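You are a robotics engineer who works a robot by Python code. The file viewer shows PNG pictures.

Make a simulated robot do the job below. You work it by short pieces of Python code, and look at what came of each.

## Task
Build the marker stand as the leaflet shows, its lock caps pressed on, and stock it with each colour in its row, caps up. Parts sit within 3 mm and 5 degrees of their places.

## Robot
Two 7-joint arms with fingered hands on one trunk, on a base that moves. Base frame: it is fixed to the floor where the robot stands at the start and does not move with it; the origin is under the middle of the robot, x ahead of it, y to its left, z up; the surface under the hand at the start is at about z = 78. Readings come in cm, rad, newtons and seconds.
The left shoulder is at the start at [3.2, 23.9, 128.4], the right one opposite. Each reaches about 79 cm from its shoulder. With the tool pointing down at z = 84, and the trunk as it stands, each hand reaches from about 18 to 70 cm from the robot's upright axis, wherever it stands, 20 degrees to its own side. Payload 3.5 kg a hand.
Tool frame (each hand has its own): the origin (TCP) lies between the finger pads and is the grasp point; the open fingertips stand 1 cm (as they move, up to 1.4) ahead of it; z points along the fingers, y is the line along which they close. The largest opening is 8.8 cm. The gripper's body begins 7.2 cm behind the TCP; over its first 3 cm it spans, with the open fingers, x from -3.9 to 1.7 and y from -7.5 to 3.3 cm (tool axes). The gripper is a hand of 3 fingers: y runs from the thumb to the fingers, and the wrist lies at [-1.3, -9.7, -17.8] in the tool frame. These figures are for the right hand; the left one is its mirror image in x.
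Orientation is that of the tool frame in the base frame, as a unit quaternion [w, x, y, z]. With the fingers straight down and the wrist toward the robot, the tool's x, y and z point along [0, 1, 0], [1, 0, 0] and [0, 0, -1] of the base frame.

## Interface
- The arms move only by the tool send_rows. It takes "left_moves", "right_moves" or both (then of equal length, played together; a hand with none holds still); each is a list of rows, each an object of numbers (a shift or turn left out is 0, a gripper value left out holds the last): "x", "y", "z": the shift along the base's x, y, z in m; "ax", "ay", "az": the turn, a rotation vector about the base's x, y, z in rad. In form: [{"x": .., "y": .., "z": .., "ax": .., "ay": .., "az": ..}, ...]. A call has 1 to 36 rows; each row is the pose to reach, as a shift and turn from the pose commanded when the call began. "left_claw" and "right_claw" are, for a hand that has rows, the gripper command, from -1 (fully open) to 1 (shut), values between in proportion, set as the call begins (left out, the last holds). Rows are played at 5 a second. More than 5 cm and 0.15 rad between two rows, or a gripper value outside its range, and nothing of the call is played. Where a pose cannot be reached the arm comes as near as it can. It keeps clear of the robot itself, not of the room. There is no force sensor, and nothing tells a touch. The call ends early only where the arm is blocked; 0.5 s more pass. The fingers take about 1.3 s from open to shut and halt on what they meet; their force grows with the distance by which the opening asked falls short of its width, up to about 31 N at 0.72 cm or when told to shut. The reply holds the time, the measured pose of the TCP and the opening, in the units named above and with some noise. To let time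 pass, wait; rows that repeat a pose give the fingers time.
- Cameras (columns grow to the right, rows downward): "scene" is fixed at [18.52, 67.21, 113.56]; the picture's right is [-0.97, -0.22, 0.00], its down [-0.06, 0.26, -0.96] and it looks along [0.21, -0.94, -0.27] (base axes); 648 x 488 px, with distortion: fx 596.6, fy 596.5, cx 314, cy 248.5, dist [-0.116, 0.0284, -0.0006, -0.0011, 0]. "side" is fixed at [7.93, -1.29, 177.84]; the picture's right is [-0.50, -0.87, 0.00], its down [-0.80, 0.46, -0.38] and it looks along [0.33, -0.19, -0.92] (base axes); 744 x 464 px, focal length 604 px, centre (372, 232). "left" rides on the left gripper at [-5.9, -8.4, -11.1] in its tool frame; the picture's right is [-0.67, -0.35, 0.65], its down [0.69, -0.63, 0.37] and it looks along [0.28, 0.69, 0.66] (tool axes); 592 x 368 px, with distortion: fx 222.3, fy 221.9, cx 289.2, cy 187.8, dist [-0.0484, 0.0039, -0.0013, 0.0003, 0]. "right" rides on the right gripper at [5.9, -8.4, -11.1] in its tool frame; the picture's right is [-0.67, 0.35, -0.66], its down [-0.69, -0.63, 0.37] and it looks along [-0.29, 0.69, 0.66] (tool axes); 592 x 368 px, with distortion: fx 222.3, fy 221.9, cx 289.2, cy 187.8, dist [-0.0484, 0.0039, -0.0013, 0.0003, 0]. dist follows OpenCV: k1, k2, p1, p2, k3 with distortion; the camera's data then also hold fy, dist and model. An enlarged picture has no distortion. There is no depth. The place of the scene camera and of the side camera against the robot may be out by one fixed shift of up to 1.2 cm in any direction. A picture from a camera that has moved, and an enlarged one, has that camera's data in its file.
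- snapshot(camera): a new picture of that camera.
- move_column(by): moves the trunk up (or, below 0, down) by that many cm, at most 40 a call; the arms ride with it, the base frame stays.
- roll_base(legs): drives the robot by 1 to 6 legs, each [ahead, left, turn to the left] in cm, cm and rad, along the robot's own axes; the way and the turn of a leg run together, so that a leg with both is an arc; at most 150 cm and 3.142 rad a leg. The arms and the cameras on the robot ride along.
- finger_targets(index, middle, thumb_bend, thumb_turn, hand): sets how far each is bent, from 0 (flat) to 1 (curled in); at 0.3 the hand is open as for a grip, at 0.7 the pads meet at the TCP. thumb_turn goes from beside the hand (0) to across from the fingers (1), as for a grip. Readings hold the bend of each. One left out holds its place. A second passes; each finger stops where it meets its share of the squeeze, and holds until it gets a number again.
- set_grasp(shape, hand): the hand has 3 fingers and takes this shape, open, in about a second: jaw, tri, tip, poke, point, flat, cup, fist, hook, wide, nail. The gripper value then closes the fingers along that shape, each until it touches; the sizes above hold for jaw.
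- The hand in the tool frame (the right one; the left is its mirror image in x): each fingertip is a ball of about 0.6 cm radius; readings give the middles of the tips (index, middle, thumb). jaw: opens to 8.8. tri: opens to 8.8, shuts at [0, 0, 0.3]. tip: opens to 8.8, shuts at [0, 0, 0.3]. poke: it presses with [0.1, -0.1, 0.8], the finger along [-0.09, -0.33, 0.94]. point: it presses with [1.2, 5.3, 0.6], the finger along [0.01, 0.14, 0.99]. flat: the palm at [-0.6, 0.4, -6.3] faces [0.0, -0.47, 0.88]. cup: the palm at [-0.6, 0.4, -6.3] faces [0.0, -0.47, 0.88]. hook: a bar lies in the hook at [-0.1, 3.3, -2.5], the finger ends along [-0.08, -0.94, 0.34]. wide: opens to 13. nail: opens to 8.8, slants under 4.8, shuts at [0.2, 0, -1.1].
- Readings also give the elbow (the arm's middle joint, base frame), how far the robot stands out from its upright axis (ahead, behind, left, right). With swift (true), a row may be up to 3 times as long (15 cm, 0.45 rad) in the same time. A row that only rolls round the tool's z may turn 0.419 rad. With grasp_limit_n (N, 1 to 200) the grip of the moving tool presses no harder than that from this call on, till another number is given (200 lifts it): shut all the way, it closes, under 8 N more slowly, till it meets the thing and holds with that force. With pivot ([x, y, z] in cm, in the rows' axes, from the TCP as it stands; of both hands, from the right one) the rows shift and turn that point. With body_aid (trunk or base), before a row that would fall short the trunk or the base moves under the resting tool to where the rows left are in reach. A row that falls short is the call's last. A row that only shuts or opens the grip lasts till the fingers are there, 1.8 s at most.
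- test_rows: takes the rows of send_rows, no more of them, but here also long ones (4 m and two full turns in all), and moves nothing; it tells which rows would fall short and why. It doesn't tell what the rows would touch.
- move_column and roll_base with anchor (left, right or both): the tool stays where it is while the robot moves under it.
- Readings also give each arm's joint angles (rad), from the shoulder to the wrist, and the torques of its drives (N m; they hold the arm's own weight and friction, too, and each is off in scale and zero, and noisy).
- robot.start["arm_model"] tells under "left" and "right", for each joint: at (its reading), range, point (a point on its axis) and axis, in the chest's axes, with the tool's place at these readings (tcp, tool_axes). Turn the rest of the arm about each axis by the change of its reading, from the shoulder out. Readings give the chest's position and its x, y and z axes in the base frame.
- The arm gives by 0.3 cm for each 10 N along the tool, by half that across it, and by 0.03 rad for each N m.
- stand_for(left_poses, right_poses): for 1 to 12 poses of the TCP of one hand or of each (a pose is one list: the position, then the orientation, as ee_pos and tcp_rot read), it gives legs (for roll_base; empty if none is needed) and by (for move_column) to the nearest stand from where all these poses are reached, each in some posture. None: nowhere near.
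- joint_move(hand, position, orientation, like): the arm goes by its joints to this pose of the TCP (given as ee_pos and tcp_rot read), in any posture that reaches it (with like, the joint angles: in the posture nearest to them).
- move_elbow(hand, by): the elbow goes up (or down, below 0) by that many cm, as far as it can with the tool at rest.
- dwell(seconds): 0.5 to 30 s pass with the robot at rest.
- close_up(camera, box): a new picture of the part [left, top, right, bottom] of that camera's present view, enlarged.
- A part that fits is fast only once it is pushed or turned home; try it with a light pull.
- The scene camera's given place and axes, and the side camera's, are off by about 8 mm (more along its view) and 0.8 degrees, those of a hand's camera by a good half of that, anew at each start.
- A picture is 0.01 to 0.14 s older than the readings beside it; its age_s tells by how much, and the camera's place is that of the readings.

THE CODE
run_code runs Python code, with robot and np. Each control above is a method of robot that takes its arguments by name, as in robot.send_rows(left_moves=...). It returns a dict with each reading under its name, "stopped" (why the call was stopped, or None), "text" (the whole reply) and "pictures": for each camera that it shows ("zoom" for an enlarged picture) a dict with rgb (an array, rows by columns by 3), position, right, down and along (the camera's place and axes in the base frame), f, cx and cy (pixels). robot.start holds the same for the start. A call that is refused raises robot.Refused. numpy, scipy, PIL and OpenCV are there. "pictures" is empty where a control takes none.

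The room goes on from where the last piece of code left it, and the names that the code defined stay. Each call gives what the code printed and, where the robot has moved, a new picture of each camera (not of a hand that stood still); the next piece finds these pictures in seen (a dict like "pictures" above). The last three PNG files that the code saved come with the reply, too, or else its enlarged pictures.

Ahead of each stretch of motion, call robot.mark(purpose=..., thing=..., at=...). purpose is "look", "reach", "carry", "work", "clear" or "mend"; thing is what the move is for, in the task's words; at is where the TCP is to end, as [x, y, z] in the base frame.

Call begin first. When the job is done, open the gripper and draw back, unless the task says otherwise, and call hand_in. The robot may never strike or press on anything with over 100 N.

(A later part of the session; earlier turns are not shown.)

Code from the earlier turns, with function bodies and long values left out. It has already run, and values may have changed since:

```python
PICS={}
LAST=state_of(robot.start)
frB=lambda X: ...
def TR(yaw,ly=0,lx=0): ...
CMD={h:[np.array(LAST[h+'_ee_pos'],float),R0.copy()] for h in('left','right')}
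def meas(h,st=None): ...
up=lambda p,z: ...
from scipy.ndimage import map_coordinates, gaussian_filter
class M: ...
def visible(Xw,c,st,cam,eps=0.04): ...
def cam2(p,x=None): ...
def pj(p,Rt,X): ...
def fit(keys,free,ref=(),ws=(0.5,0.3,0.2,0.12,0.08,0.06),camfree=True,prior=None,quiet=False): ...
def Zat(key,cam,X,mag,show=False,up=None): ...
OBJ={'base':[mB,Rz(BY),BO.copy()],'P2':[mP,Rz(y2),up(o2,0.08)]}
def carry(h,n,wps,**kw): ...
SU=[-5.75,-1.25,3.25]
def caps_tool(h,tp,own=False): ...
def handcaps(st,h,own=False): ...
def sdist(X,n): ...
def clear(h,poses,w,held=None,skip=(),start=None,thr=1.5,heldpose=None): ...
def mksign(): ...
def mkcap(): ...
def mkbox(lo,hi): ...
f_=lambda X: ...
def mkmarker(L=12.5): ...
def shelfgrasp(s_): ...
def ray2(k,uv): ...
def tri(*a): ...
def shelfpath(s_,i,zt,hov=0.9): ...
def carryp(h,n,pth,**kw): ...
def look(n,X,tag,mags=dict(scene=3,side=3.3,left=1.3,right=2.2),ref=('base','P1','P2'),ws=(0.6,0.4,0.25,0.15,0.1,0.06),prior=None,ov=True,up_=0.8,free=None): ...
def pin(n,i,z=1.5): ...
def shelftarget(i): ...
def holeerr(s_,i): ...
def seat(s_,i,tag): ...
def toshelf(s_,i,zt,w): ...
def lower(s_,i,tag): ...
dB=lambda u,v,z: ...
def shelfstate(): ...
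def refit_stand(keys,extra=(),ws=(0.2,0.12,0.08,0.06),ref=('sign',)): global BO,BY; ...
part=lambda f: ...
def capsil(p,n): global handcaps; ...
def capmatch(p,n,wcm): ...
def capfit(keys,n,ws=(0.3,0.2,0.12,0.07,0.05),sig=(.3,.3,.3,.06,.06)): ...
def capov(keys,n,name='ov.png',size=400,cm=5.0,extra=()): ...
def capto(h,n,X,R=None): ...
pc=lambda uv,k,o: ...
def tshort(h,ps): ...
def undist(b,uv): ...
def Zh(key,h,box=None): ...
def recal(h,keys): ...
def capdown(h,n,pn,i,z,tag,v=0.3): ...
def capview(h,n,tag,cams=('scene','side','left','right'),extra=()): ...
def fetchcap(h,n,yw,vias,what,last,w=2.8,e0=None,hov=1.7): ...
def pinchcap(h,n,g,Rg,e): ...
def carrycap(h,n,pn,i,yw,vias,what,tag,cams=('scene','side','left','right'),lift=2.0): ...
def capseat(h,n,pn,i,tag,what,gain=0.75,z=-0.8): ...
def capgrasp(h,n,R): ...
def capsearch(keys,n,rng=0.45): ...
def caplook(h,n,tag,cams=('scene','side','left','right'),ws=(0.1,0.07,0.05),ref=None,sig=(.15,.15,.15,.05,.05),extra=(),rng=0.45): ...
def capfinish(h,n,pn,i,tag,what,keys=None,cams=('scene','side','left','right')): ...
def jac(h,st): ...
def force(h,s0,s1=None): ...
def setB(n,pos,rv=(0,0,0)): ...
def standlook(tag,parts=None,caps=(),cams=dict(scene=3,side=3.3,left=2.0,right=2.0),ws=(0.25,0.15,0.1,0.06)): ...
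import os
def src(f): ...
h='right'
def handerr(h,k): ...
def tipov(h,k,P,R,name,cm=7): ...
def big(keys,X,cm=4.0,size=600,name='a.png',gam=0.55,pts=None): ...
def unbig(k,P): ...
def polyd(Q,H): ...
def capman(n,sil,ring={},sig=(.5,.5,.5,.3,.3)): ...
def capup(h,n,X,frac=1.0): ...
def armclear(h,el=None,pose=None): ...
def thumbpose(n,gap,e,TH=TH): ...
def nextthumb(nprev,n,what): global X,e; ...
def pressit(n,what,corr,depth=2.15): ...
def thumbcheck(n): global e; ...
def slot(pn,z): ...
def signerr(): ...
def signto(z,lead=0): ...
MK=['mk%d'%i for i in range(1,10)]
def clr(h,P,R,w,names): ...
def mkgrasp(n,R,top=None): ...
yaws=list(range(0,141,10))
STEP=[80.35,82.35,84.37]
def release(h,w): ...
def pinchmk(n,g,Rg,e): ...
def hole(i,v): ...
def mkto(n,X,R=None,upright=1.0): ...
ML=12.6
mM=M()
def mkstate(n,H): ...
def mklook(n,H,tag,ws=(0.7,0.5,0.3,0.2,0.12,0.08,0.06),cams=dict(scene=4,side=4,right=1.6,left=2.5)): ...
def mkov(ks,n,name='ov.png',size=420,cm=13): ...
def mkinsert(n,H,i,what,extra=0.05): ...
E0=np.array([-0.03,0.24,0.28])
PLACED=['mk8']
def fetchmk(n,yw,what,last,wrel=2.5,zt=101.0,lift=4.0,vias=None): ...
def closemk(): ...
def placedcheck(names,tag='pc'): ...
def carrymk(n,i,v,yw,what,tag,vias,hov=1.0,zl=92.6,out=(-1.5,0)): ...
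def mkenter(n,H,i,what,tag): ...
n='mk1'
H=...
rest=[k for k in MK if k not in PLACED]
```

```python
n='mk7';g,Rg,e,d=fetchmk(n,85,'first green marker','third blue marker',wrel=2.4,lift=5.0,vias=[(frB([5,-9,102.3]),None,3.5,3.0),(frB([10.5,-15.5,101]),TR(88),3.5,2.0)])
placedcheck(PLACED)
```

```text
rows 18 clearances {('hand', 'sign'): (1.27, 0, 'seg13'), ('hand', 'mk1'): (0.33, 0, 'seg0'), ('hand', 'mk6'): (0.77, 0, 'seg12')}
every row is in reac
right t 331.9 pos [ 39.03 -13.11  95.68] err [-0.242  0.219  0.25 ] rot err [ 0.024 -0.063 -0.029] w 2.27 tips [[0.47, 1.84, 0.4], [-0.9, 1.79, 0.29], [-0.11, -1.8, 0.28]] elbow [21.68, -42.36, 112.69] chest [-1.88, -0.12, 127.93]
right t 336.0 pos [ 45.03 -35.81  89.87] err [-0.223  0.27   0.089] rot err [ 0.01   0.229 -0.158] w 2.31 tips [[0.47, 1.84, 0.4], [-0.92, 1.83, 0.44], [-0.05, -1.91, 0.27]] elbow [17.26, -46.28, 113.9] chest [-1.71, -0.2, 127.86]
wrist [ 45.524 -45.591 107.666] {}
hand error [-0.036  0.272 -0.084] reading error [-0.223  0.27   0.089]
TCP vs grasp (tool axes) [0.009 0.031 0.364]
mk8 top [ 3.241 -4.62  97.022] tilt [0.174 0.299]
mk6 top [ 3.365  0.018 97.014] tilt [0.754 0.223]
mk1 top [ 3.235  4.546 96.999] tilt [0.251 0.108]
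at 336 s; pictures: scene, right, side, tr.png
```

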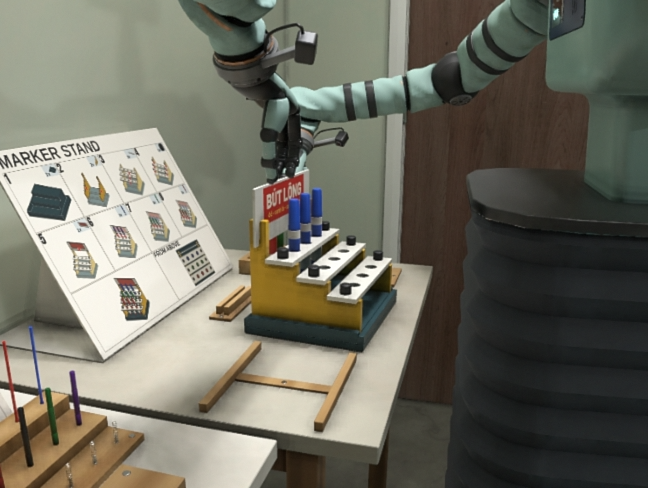

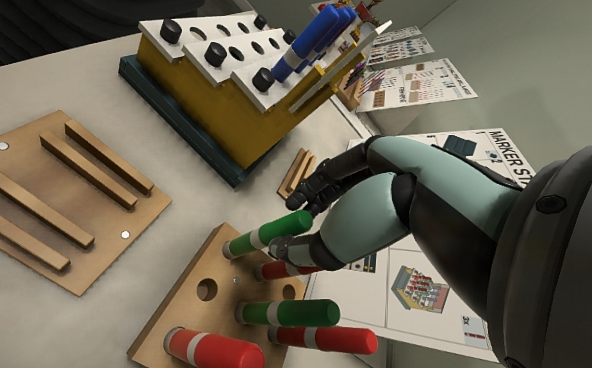

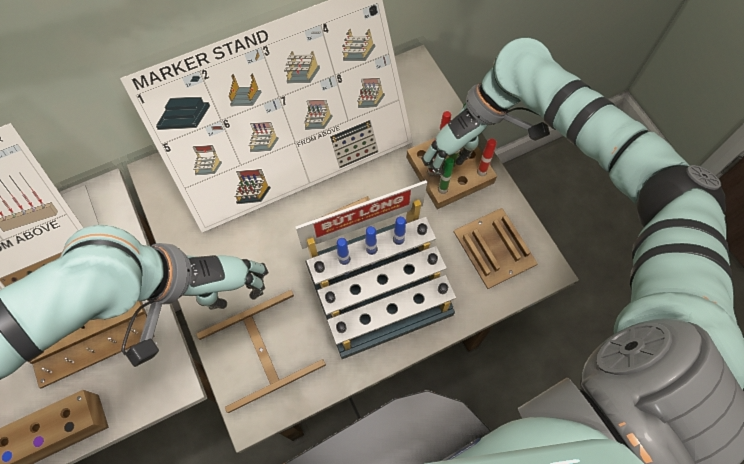

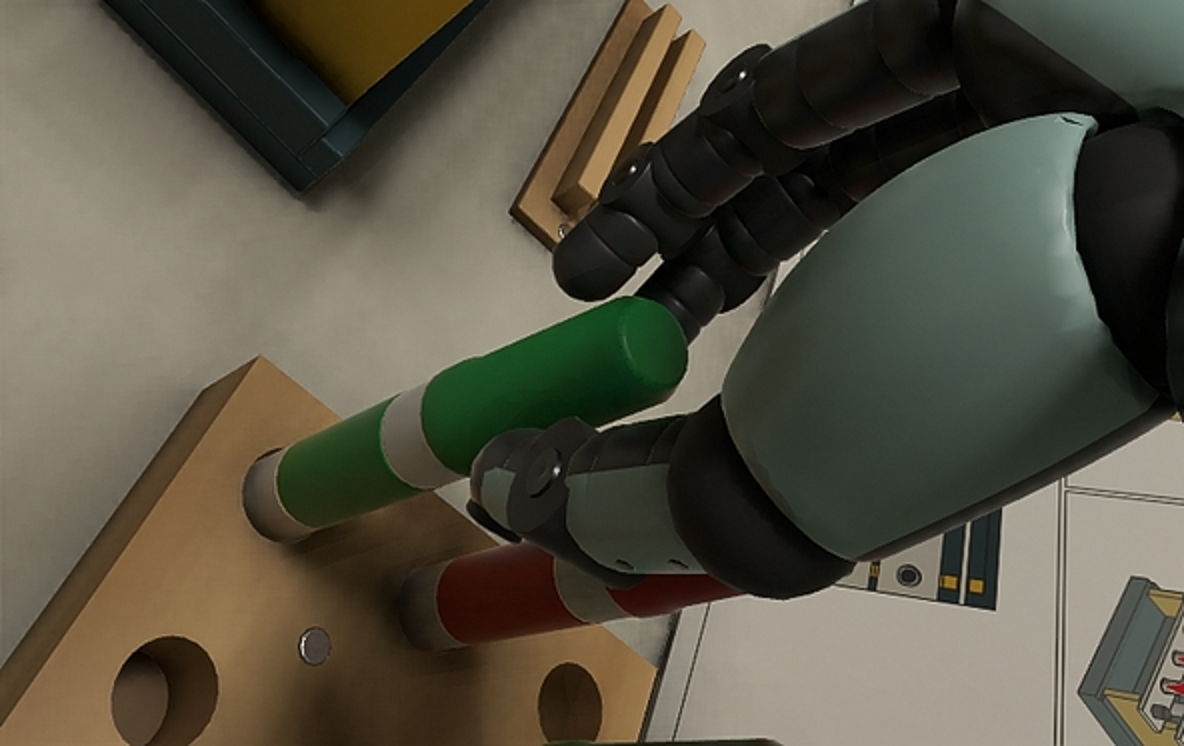

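```python
E0[2]=0.1;closemk()
H,d=carrymk(n,1,-4.5,92,'first green marker','k10',[(-1.6,-13.5,91.6,0.7),(-1.6,-7.0,91.2,1.0)],zl=87.5,out=(-3.0,0),hov=0.8)
```

```text
right t 337.2 pos [ 45.03 -35.82  89.88] err [-0.223  0.26   0.099] rot err [ 0.01   0.229 -0.158] w 1.09 tips [[0.47, 1.14, 0.3], [-1.01, 1.11, 0.39], [0.05, -0.98, 0.2]] elbow [17.35, -46.51, 113.87] chest [-1.71, -0.2, 127.86]
rows 15 clearances {('hand', 'mk4'): (1.77, 0, 'seg5'), ('held', 's1'): (1.71, 14), ('held', 's2'): (1.09, 14)}
every row is in reac
right t 341.1 pos [ 33.44 -21.36  99.84] err [-0.09   0.273  0.319] rot err [ 0.225  0.233 -0.052] w 1.14 tips [[0.47, 1.14, 0.3], [-0.93, 1.06, 0.27], [0.07, -1.09, 0.2]] elbow [13.57, -50.24, 117.43] chest [-1.75, -0.18, 127.86]
inliers [('k10scene', 'mk7', 228, 0.92), ('k10side', 'mk7', 198, 0.66), ('k10right', 'mk7', 245, 0.84), ('k10left', 'mk7', 221, 0.9)]
mk7 in stand frame [ -1.127  -4.339 101.183] rotvec deg [-1.023 -0.513 15.021]
mk7 lower end vs hole [ 0.277 -0.004  1.085] tilt [-0.64   0.944]
at 341 s; pictures: scene, right, side, ov.png
```

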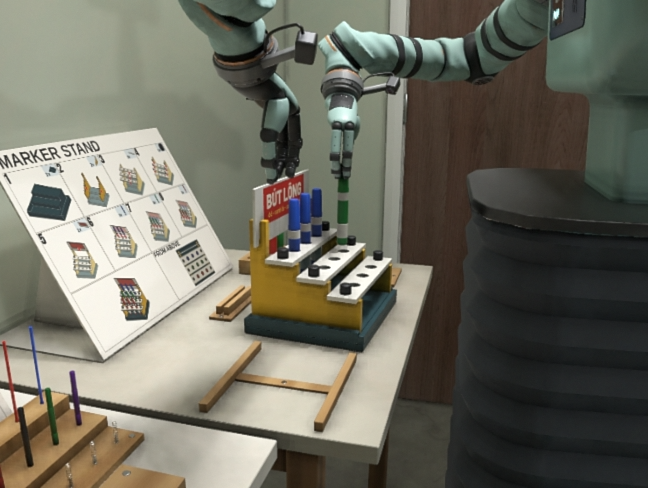

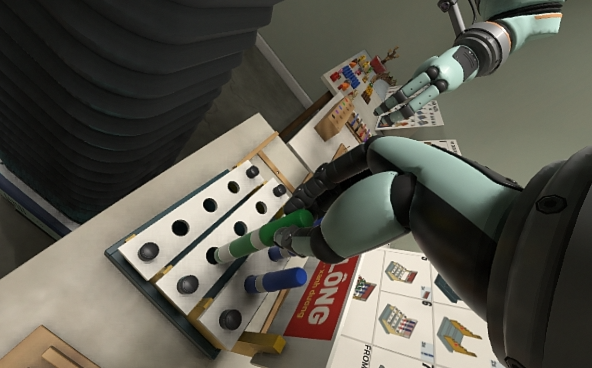

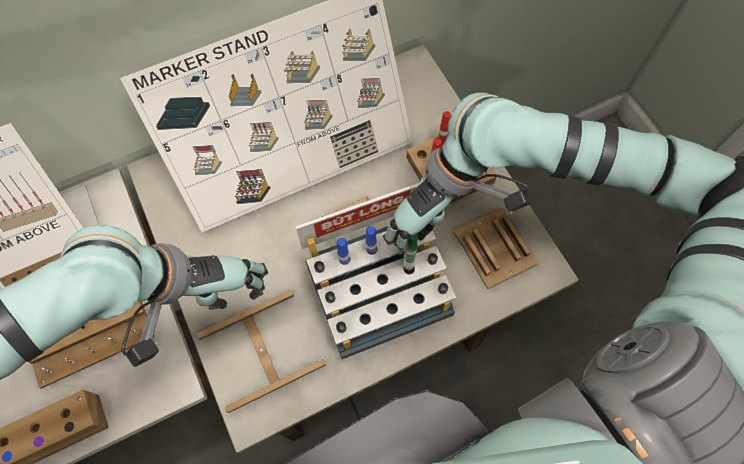

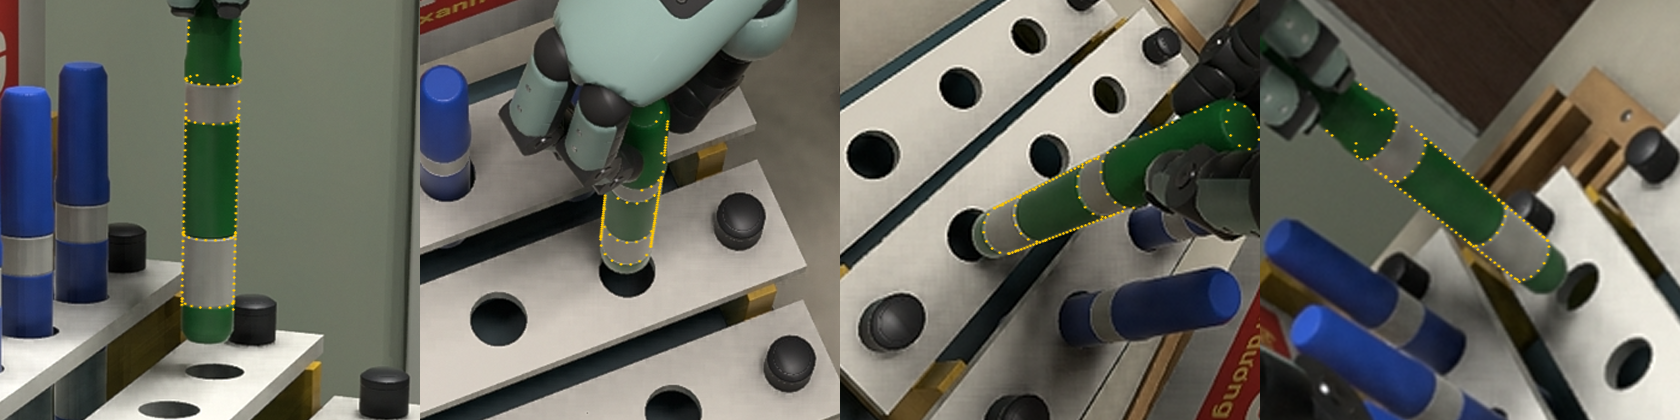

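```python
d=mkenter(n,H,1,'first green marker','k11');os.replace('ov.png','ov0.png')
assert abs(d[2]+5.08)<0.3
n='mk5';g,Rg,e,d=fetchmk(n,48,'second green marker','first green marker',wrel=2.4,lift=4.5,vias=[(frB([0.5,-13,99.5]),None,3.5,4.0)])
placedcheck(PLACED)
```

```text
right t 342.6 pos [ 33.11 -21.26  97.9 ] err [-0.146  0.33   0.265] rot err [ 0.225  0.233 -0.052] w 1.14 tips [[0.47, 1.14, 0.3], [-0.93, 1.06, 0.27], [0.07, -1.09, 0.2]] elbow [13.4, -50.14, 116.62] chest [-1.75, -0.18, 127.86]
inliers [('k11scene', 'mk7', 228, 0.88), ('k11side', 'mk7', 191, 0.79), ('k11right', 'mk7', 252, 0.86), ('k11left', 'mk7', 225, 0.87)]
mk7 in stand frame [-1.543 -4.344 99.28 ] rotvec deg [-1.073 -0.674 15.02 ]
mk7 lower end vs hole [-0.102 -0.017 -0.818] tilt [-0.806  0.973]
rows 1 clearances {}
right t 344.1 pos [ 33.52 -21.54  93.75] err [0.038 0.247 0.45 ] rot err [-0.195  0.068  0.063] w 1.14 tips [[0.47, 1.14, 0.3], [-0.93, 1.06, 0.27], [0.07, -1.09, 0.2]] elbow [12.73, -48.8, 114.03] chest [-1.75, -0.17, 127.86]
force [ 0.58   0.276 -1.318]
inliers [('k11escene', 'mk7', 155, 0.88), ('k11eside', 'mk7', 86, 0.85), ('k11eright', 'mk7', 130, 0.86), ('k11eleft', 'mk7', 104, 0.83)]
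mk7 in stand frame [-1.158 -4.566 95.017] rotvec deg [-0.608  0.349  8.021]
mk7 lower end vs hole [ 0.038 -0.163 -5.083] tilt [0.306 0.631]
rows 18 clearances {('hand', 'mk7'): (0.33, 1, 'seg0'), ('hand', 'sign'): (1.47, 7, 'seg7'), ('hand', 'mk2'): (0.69, 17, 'seg7'), ('hand', 'mk4'): (0.53, 17, 'seg2'), ('hand', 'mk9'): (1.34, 17, 'seg12')}
every row is in reac
right t 345.5 pos [ 33.56 -21.6   93.66] err [0.078 0.187 0.36 ] rot err [-0.193 -0.046  0.063] w 2.42 tips [[0.48, 1.8, 0.31], [-1.0, 1.86, 0.27], [0.06, -1.79, 0.2]] elbow [12.59, -49.17, 114.28] chest [-1.75, -0.17, 127.86]
right t 349.8 pos [ 48.92 -40.09  90.36] err [-0.041  0.148  0.406] rot err [0.041 0.107 0.311] w 2.53 tips [[0.48, 1.8, 0.31], [-1.0, 1.86, 0.27], [0.02, -1.98, 0.23]] elbow [15.03, -47.99, 114.17] chest [-1.72, -0.21, 127.85]
wrist [ 43.473 -48.211 108.164] {}
hand error [ 0.109  0.122 -0.035] reading error [-0.041  0.148  0.406]
TCP vs grasp (tool axes) [-0.182  0.005  0.135]
mk8 top [ 3.279 -4.643 97.022] tilt [0.307 0.144]
mk6 top [ 3.359  0.005 97.009] tilt [0.684 0.194]
mk1 top [ 3.228  4.541 97.   ] tilt [ 0.27 -0.01]
mk7 top [-1.203 -4.687 95.006] tilt [0.177 0.033]
at 350 s; pictures: scene, right, side, ov0.png, tr.png
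```

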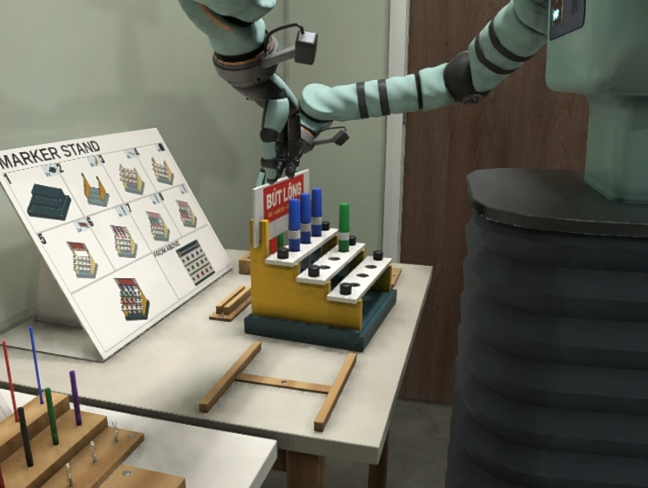

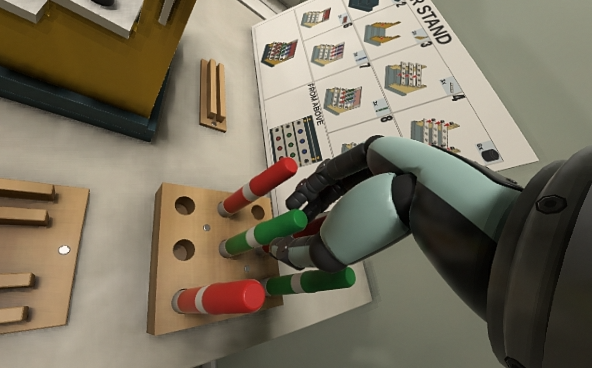

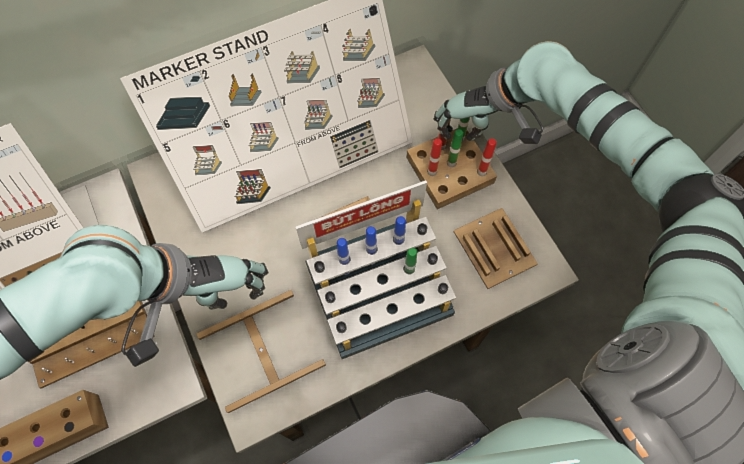

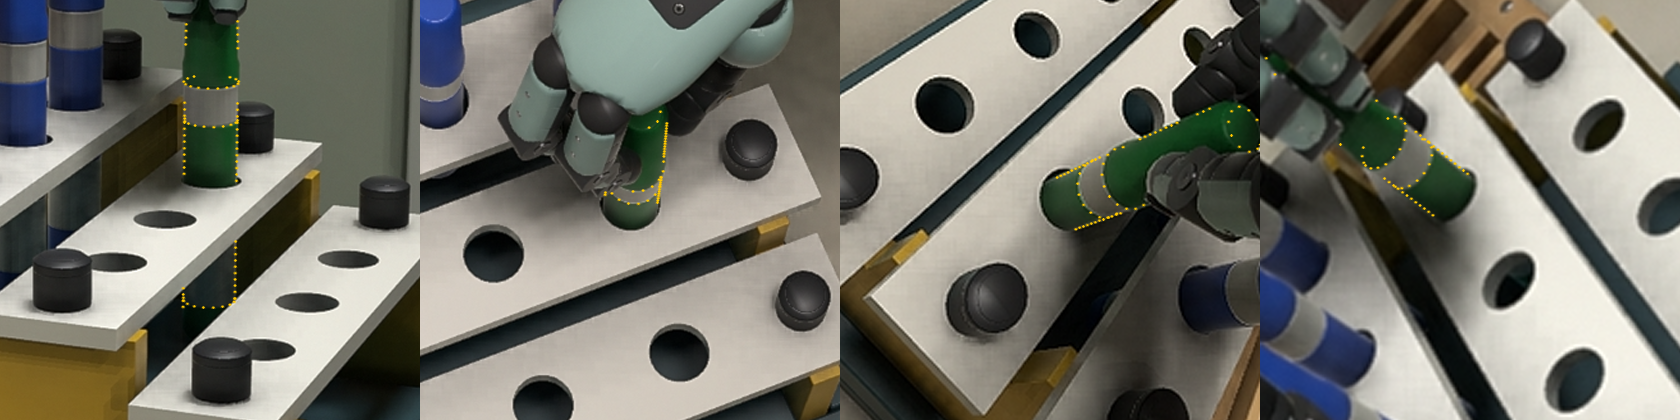

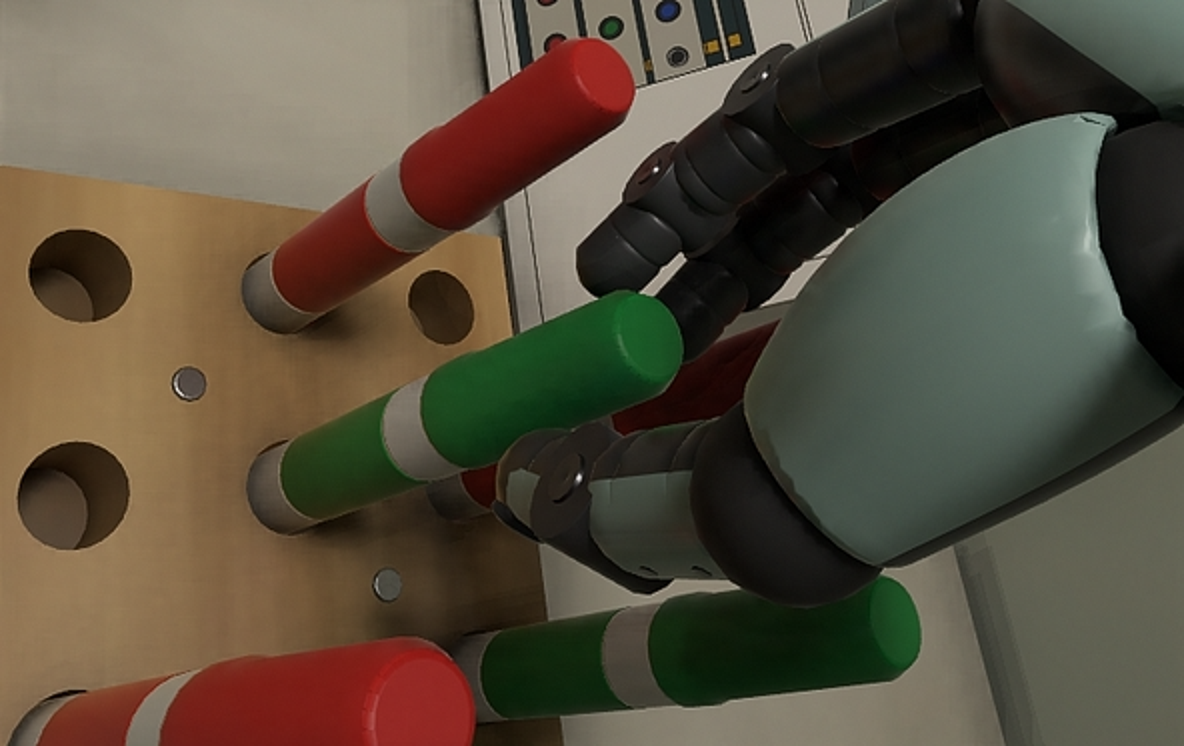

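```python
top=frB([SU[1],0,95.0]);print([(y,clr(h,mkgrasp(None,TR(y),top),TR(y),2.3,PLACED+['sign'])) for y in (45,50,55,60,105,112,120)])
closemk()
H,d=carrymk(n,1,0,54,'second green marker','k12',[(-4.5,-14,90.8,0.6),(-5.6,-6,90.4,0.9),(-4.8,-1.2,90.0,1.0)],zl=87.5,out=(-4.0,0.5),hov=0.8)
```

```text
[(45, (1.0, 'mk1', 9)), (50, (0.89, 'mk1', 9)), (55, (0.85, 'mk1', 9)), (60, (0.88, 'mk1', 9)), (105, (0.92, 'mk7', 12)), (112, (1.17, 'mk7', 12)), (120, (1.49, 'mk7', 12))]
right t 351.3 pos [ 49.04 -40.04  90.3 ] err [0.079 0.198 0.346] rot err [0.041 0.107 0.311] w 1.22 tips [[0.54, 1.09, 0.3], [-0.97, 0.9, 0.33], [-0.05, -1.17, 0.25]] elbow [15.24, -47.79, 114.51] chest [-1.71, -0.22, 127.84]
rows 20 clearances {('hand', 'mk2'): (0.96, 0, 'seg6'), ('hand', 'mk4'): (1.39, 0, 'seg1'), ('held', 's2'): (1.09, 19), ('held', 's1'): (1.72, 19)}
every row is in reac
right t 356.9 pos [ 34.07 -16.91  99.97] err [-0.057  0.232  0.282] rot err [ 0.144  0.074 -0.   ] w 1.0 tips [[0.5, 1.04, 0.32], [-0.97, 0.9, 0.33], [-0.05, -1.17, 0.25]] elbow [13.13, -49.33, 115.59] chest [-1.92, -0.12, 128.02]
inliers [('k12scene', 'mk5', 266, 0.73), ('k12side', 'mk5', 234, 0.74), ('k12right', 'mk5', 255, 0.85), ('k12left', 'mk5', 263, 0.75)]
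mk5 in stand frame [ -1.143  -0.118 100.103] rotvec deg [-1.019  1.993 14.02 ]
mk5 lower end vs hole [-0.288 -0.351  0.025] tilt [1.848 1.252]
at 357 s; pictures: scene, right, side, ov.png
```

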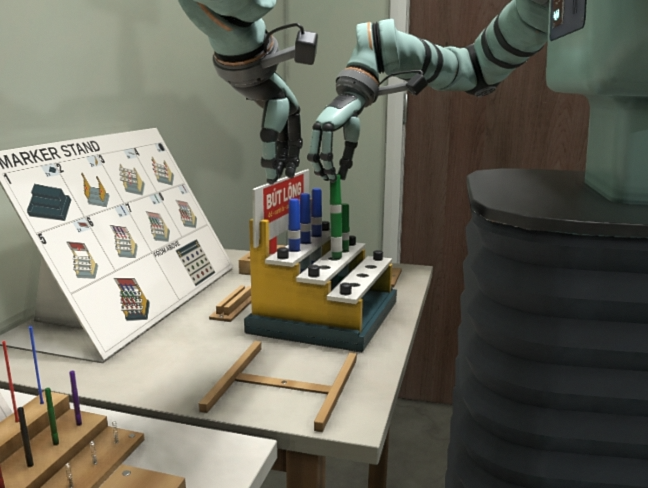

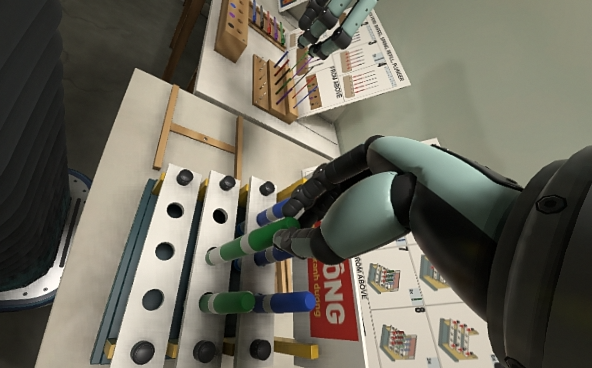

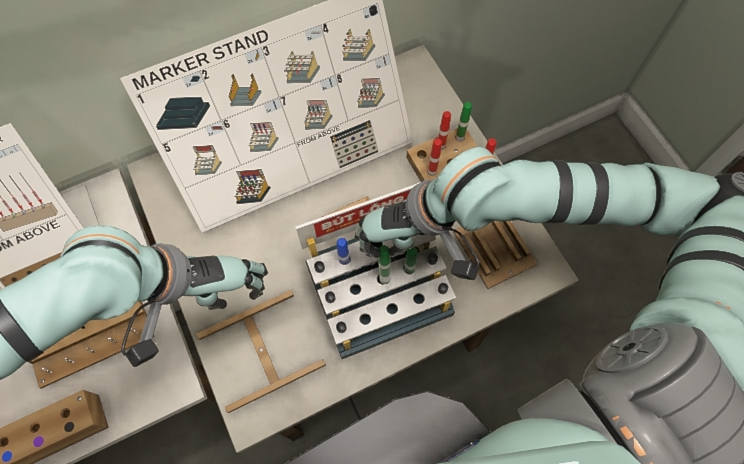

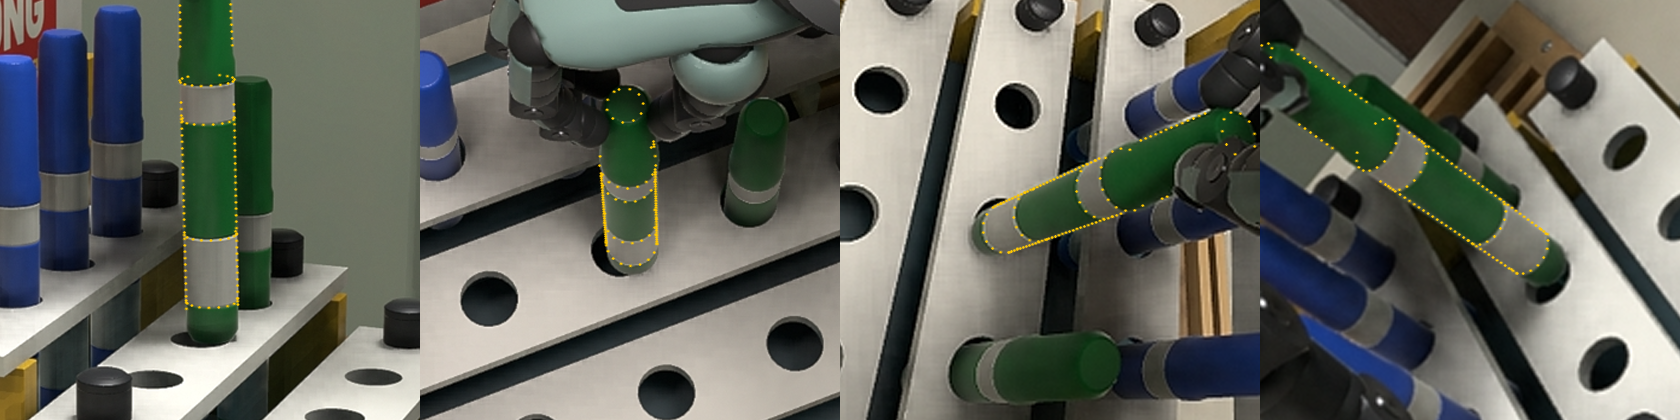

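```python
def mkenter(n,H,i,what,tag):
    d=(OBJ[n][2]-ML*OBJ[n][1][:,2]-H)
    t0=mkto(n,up(H,max(min(0.3,d[2]+0.1),d[2]-0.45)),CMD[h][1]);t1=mkto(n,up(H,-0.8),CMD[h][1])
    carry(h,n,[(t0[0],t0[1],0.35,0.1),(t1[0],t1[1],0.35)],acc=0.4)
    d=mklook(n,H,tag,ws=(0.6,0.4,0.3,0.2,0.12,0.08,0.06))
    assert -1.6<d[2]<-0.45 and np.linalg.norm(d[:2])<0.3,'not as planned'
    return mkdown(n,H,i,tag)
def mkdown(n,H,i,tag):
    t3=mkto(n,[H[0],H[1],84.42+STEP[i]-STEP[2]-0.05],upright=0.6);s0=LAST
    top=t3[0]+t3[1]@CMD[h][1].T@(OBJ[n][2]-CMD[h][0]);t3=(t3[0]+0.8*np.array([H[0]-top[0],H[1]-top[1],0]),t3[1])
    clear(h,[(t3[0]+E0,t3[1])],2.3,start=(CMD[h][0]+E0,CMD[h][1]),skip=[n],thr=1.0)
    carry(h,n,[(t3[0],t3[1],1.0)],acc=0.5);print('force',force(h,s0))
    OBJ[n]=[mM,np.eye(3),np.array([H[0],H[1],STEP[i]+0.05+ML])];PLACED.append(n)
    return mklook(n,H,tag+'e',ws=(0.5,0.3,0.2,0.12,0.08,0.06))
d=mkenter(n,H,1,'second green marker','k13')
```

```text
right t 358.2 pos [ 34.29 -16.68  99.29] err [-0.171  0.154  0.427] rot err [ 0.144  0.074 -0.   ] w 0.86 tips [[0.5, 1.04, 0.32], [-0.89, 0.71, 0.17], [-0.05, -1.11, 0.23]] elbow [13.8, -48.95, 114.86] chest [-1.93, -0.11, 128.01]
inliers [('k13scene', 'mk5', 218, 0.5), ('k13side', 'mk5', 196, 0.71), ('k13right', 'mk5', 235, 0.78), ('k13left', 'mk5', 220, 0.68)]
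mk5 in stand frame [-1.014  0.159 98.858] rotvec deg [-2.664  1.612 13.986]
mk5 lower end vs hole [-0.033 -0.422 -1.211] tilt [1.272 2.832]
Traceback (most recent call last):
  File "code159", line 15, in <module>
    d=mkenter(n,H,1,'second green marker','k13')
  File "code159", line 6, in mkenter
    assert -1.6<d[2]<-0.45 and np.linalg.norm(d[:2])<0.3,'not as planned'
           ^^^^^^^^^^^^^^^^^^^^^^^^^^^^^^^^^^^^^^^^^^^^^
AssertionError: not as planned
at 358 s; pictures: scene, right, side, ov.png
```

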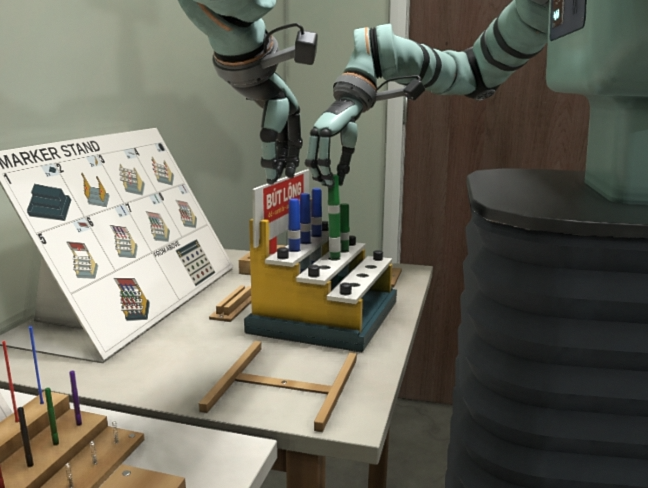

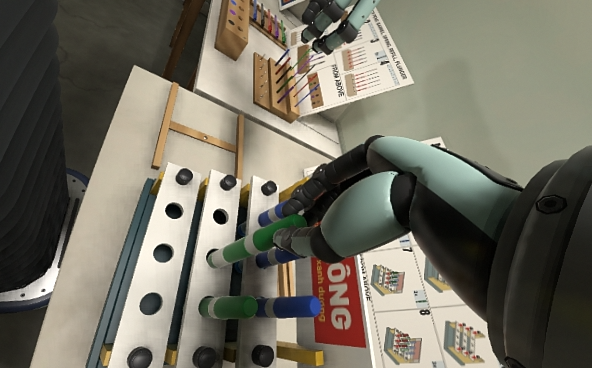

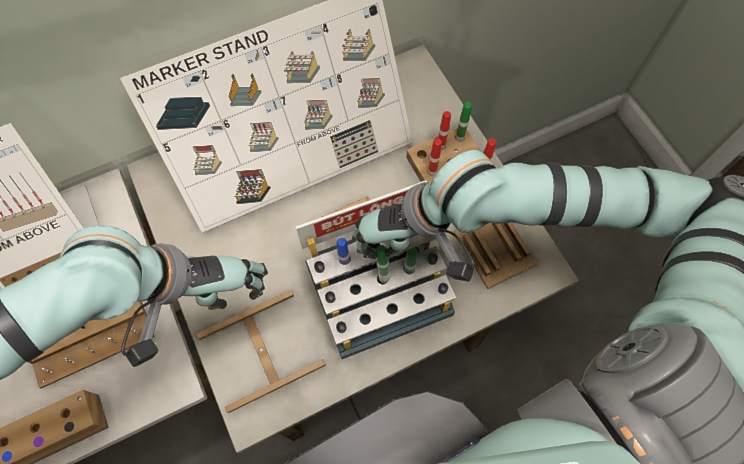

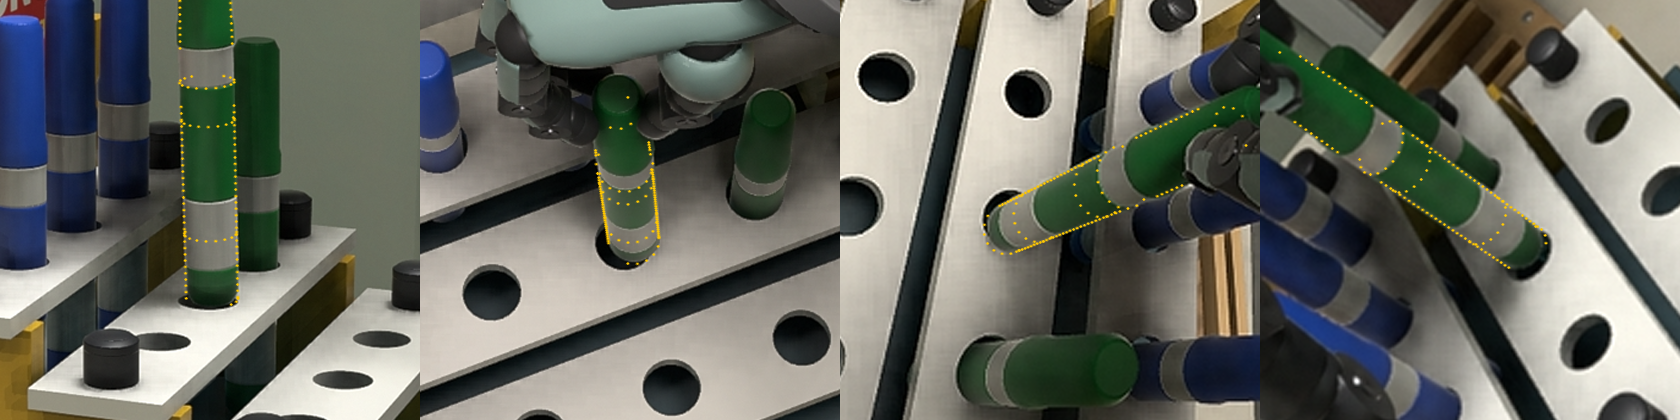

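```python
OBJ[n][2]=OBJ[n][2]+1.2*OBJ[n][1][:,2];d=mklook(n,H,'k14',ws=(0.3,0.2,0.12,0.08,0.06))
Zh('Hf',h);fit(['Hf'],[],['s1','s2','s3','sign','P1','P2'],ws=(0.3,0.2,0.12,0.08,0.06),quiet=True);e=handerr(h,'Hf')
m,Rm,t=OBJ[n];P=CMD[h][0]+e;Rt_=meas(h)[1];print('top in tool',(t-P)@Rt_,'axis',Rm[:,2]@Rt_,LAST['right_fingertips'])
Zat('a','right',P,4,show=True);Zat('b','side',P,6,show=True)
```

```text
inliers [('k14scene', 'mk5', 257, 0.63), ('k14side', 'mk5', 227, 0.77), ('k14right', 'mk5', 251, 0.84), ('k14left', 'mk5', 252, 0.79)]
mk5 in stand frame [ -0.972   0.217 100.065] rotvec deg [-2.641  1.734 13.989]
mk5 lower end vs hole [-0.018 -0.362 -0.004] tilt [1.396 2.824]
hand error [-0.003  0.298  0.222] reading error [-0.171  0.154  0.427]
top in tool [-0.076 -0.102 -0.98 ] axis [ 0.004  0.056 -0.998] [[0.5, 1.04, 0.32], [-0.89, 0.71, 0.17], [-0.05, -1.11, 0.23]]
at 358 s; pictures: ov.png, a.png, b.png
```

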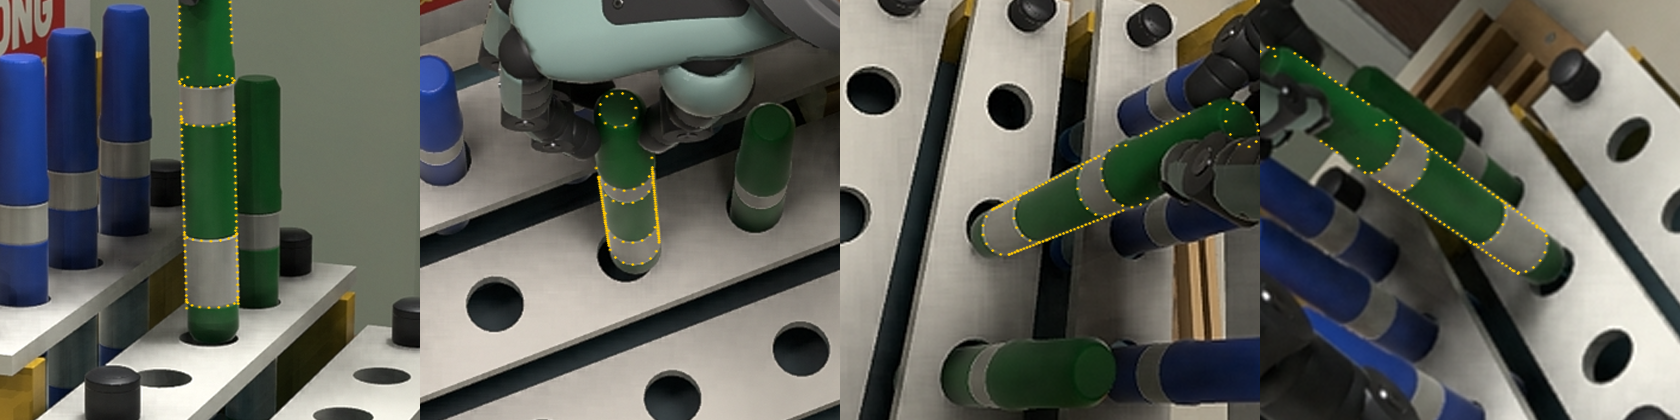

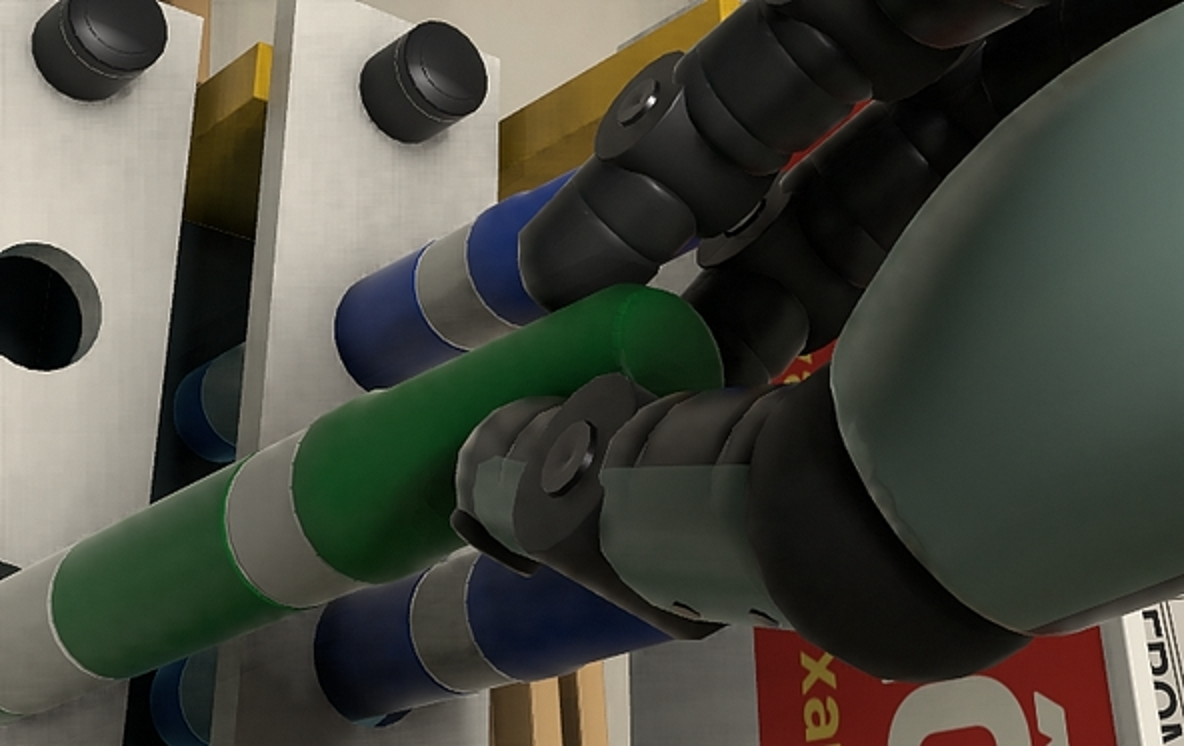

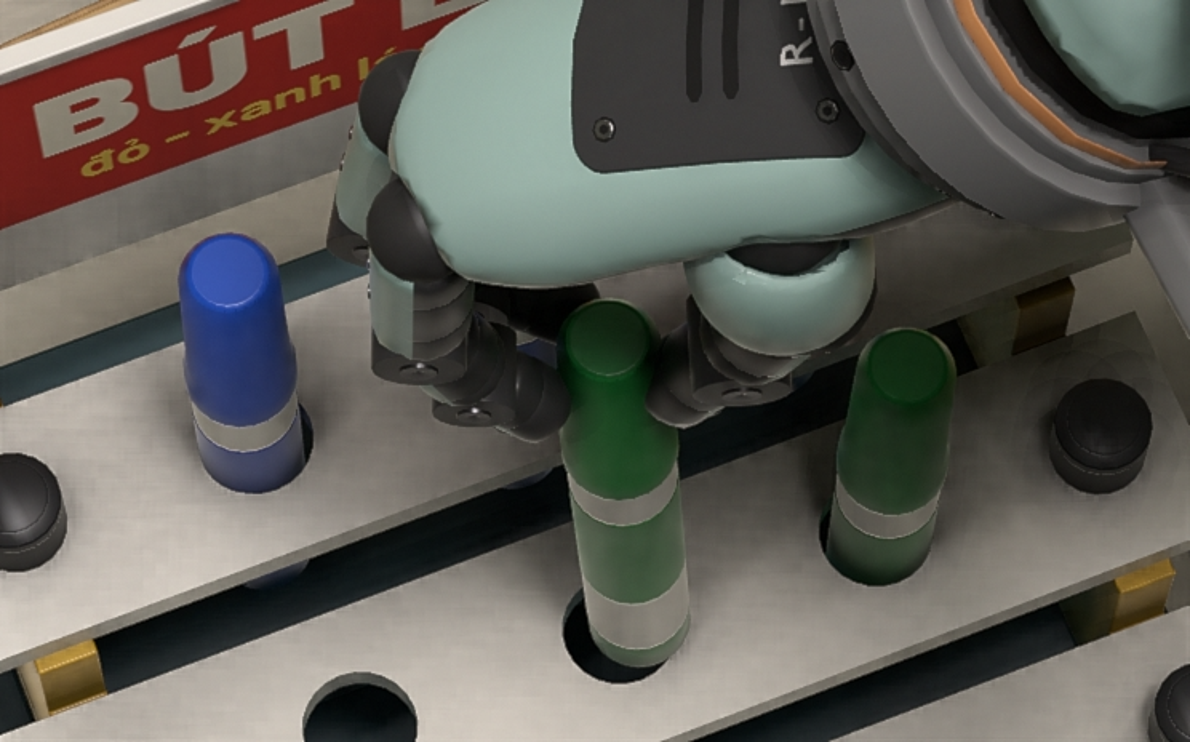

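```python
robot.mark(purpose='mend',thing='second green marker, caught on the rim of its hole',at=[float(x) for x in up(CMD[h][0],0.5)])
carry(h,n,[(up(CMD[h][0],0.55)+dB(0,0.1,0),None,0.3)]);d=mklook(n,H,'k15',ws=(0.5,0.3,0.2,0.12,0.08,0.06))
```

```text
right t 359.1 pos [ 34.46 -16.55  99.75] err [-0.015  0.185  0.337] rot err [ 0.035  0.109 -0.   ] w 1.03 tips [[0.5, 1.04, 0.32], [-0.92, 0.77, 0.17], [-0.05, -1.11, 0.23]] elbow [13.92, -49.1, 115.22] chest [-1.91, -0.12, 128.01]
inliers [('k15scene', 'mk5', 259, 0.59), ('k15side', 'mk5', 224, 0.75), ('k15right', 'mk5', 257, 0.85), ('k15left', 'mk5', 253, 0.82)]
mk5 in stand frame [ -0.965   0.34  100.559] rotvec deg [-2.392  1.871 13.996]
mk5 lower end vs hole [-0.047 -0.189  0.489] tilt [1.561 2.595]
at 359 s; pictures: scene, right, side, ov.png
```

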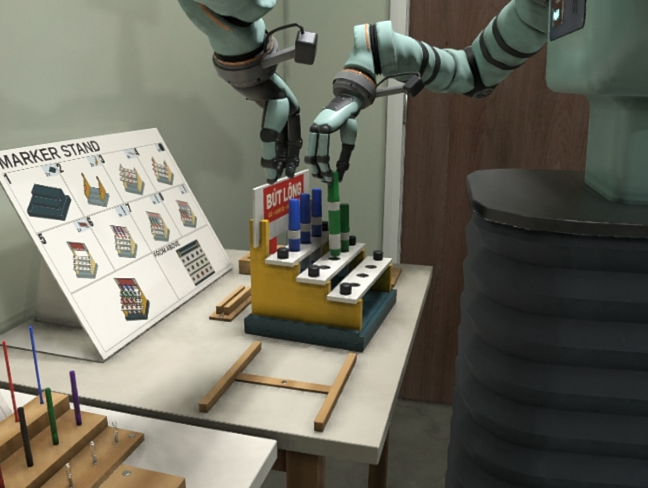

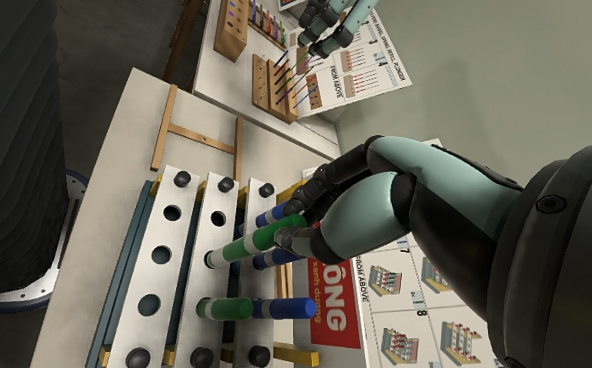

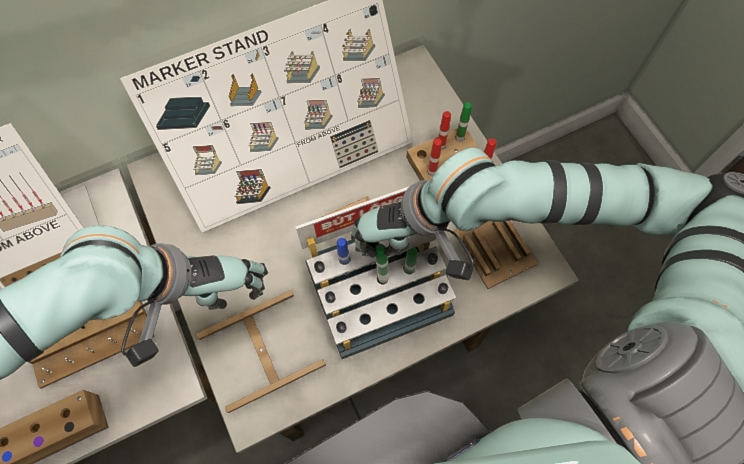

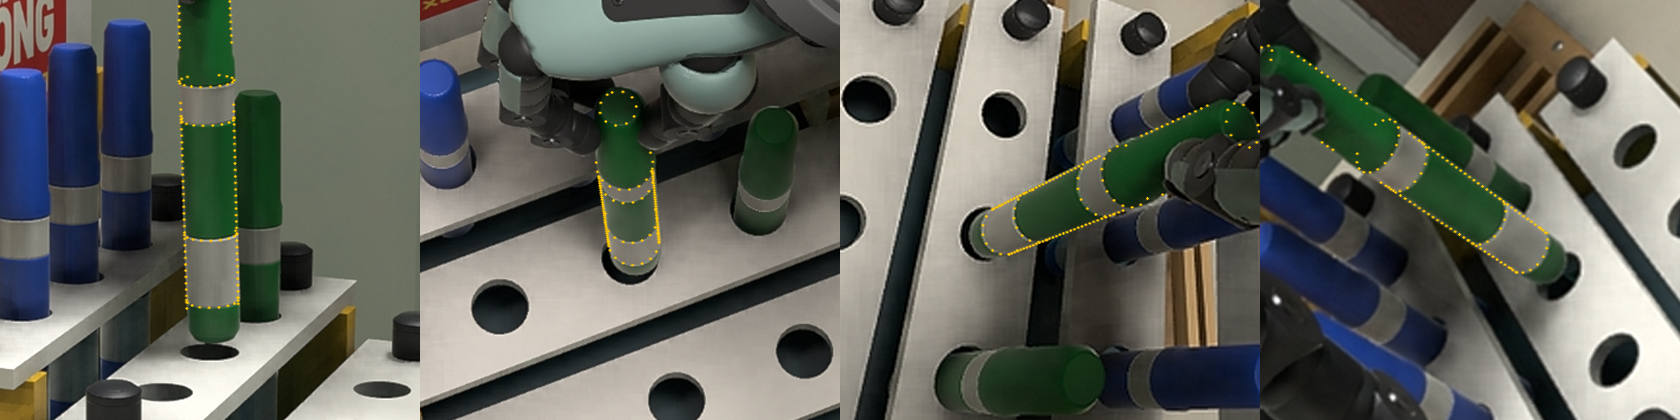

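```python
def mkz(n,ks):
    m,Rm,t=OBJ[n];offs=np.arange(-2,2.01,0.1);sc=np.zeros(len(offs));zz=np.arange(-14,-1,0.1)
    for k in ks:
        p=PICS[k];Rt=cam2(p);dv=Rt[1]-t;dv-=Rm[:,2]*(dv@Rm[:,2]);dv/=np.linalg.norm(dv);Xw=t+dv*0.86+zz[:,None]*Rm[:,2]
        keep=OBJ.pop(n)
        try: ok=visible(Xw,Rt[1],p['state'],p['cam'])
        finally: OBJ[n]=keep
        uv=pj(p,Rt,Xw)[0];Hh,W=p['rgb'].shape[:2];ok&=(uv[:,0]>2)&(uv[:,0]<W-2)&(uv[:,1]>2)&(uv[:,1]<Hh-2)
        pr=np.stack([map_coordinates(p['rgb'][...,c].astype(float),[uv[:,1]-.5,uv[:,0]-.5],order=1) for c in range(3)],1);sat=np.where((pr.max(1)-pr.min(1))/(pr.max(1)+8)>0.33,1,-1)
        for j,o in enumerate(offs):
            z=zz-o;tm=np.where(((z>-5.62)&(z<-4.41))|((z>-11.42)&(z<-9.26)),-1,1)*((z>-12.5)&(z<-2));sc[j]+=(tm*sat*ok).sum()
    o=offs[sc.argmax()];print('band offset',round(o,2));return o
def mklook(n,H,tag,ws=(0.7,0.5,0.3,0.2,0.12,0.08,0.06),cams=dict(scene=4,side=4,right=1.6,left=2.5)):
    m,Rm,t=OBJ[n];Xm=t-7.5*Rm[:,2];ks=[]
    for c_,mg in cams.items(): Zat(tag+c_,c_,Xm,mg);ks.append(tag+c_)
    ref=['s1','s2','s3','sign','P1','P2']
    fit([k for k in ks if PICS[k]['cam'] in('left','right')],[],ref,ws=(0.35,0.2,0.12,0.08,0.06),quiet=True)
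    fit(ks,[n],[],ws=ws,prior={n:[1,1,.5,.15,.15,.001]},camfree=False,quiet=True)
    o=mkz(n,ks)
    if abs(o)>0.25:
        OBJ[n][2]=OBJ[n][2]+o*OBJ[n][1][:,2];fit(ks,[n],[],ws=(0.3,0.2,0.12,0.08,0.06),prior={n:[1,1,.5,.15,.15,.001]},camfree=False,quiet=True)
    d=mkstate(n,H);mkov(ks,n);return d
robot.mark(purpose='carry',thing='second green marker',at=[float(x) for x in mkto(n,[H[0],H[1],STEP[1]])[0]])
d=mkenter(n,H,1,'second green marker','k16')
```

```text
right t 360.6 pos [ 34.49 -16.32  98.41] err [-0.057  0.234  0.286] rot err [ 0.035  0.109 -0.   ] w 0.99 tips [[0.5, 1.04, 0.32], [-0.94, 0.86, 0.31], [-0.05, -1.11, 0.23]] elbow [13.43, -48.72, 114.41] chest [-1.92, -0.12, 128.01]
band offset 1.3
mk5 lower end vs hole [ 0.382 -0.303  0.033] tilt [-0.961  4.444]
Traceback (most recent call last):
  File "code162", line 24, in <module>
    d=mkenter(n,H,1,'second green marker','k16')
  File "code159", line 6, in mkenter
    assert -1.6<d[2]<-0.45 and np.linalg.norm(d[:2])<0.3,'not as planned'
           ^^^^^^^^^^^^^^^^^^^^^^^^^^^^^^^^^^^^^^^^^^^^^
AssertionError: not as planned
at 361 s; pictures: scene, right, side, ov.png
```

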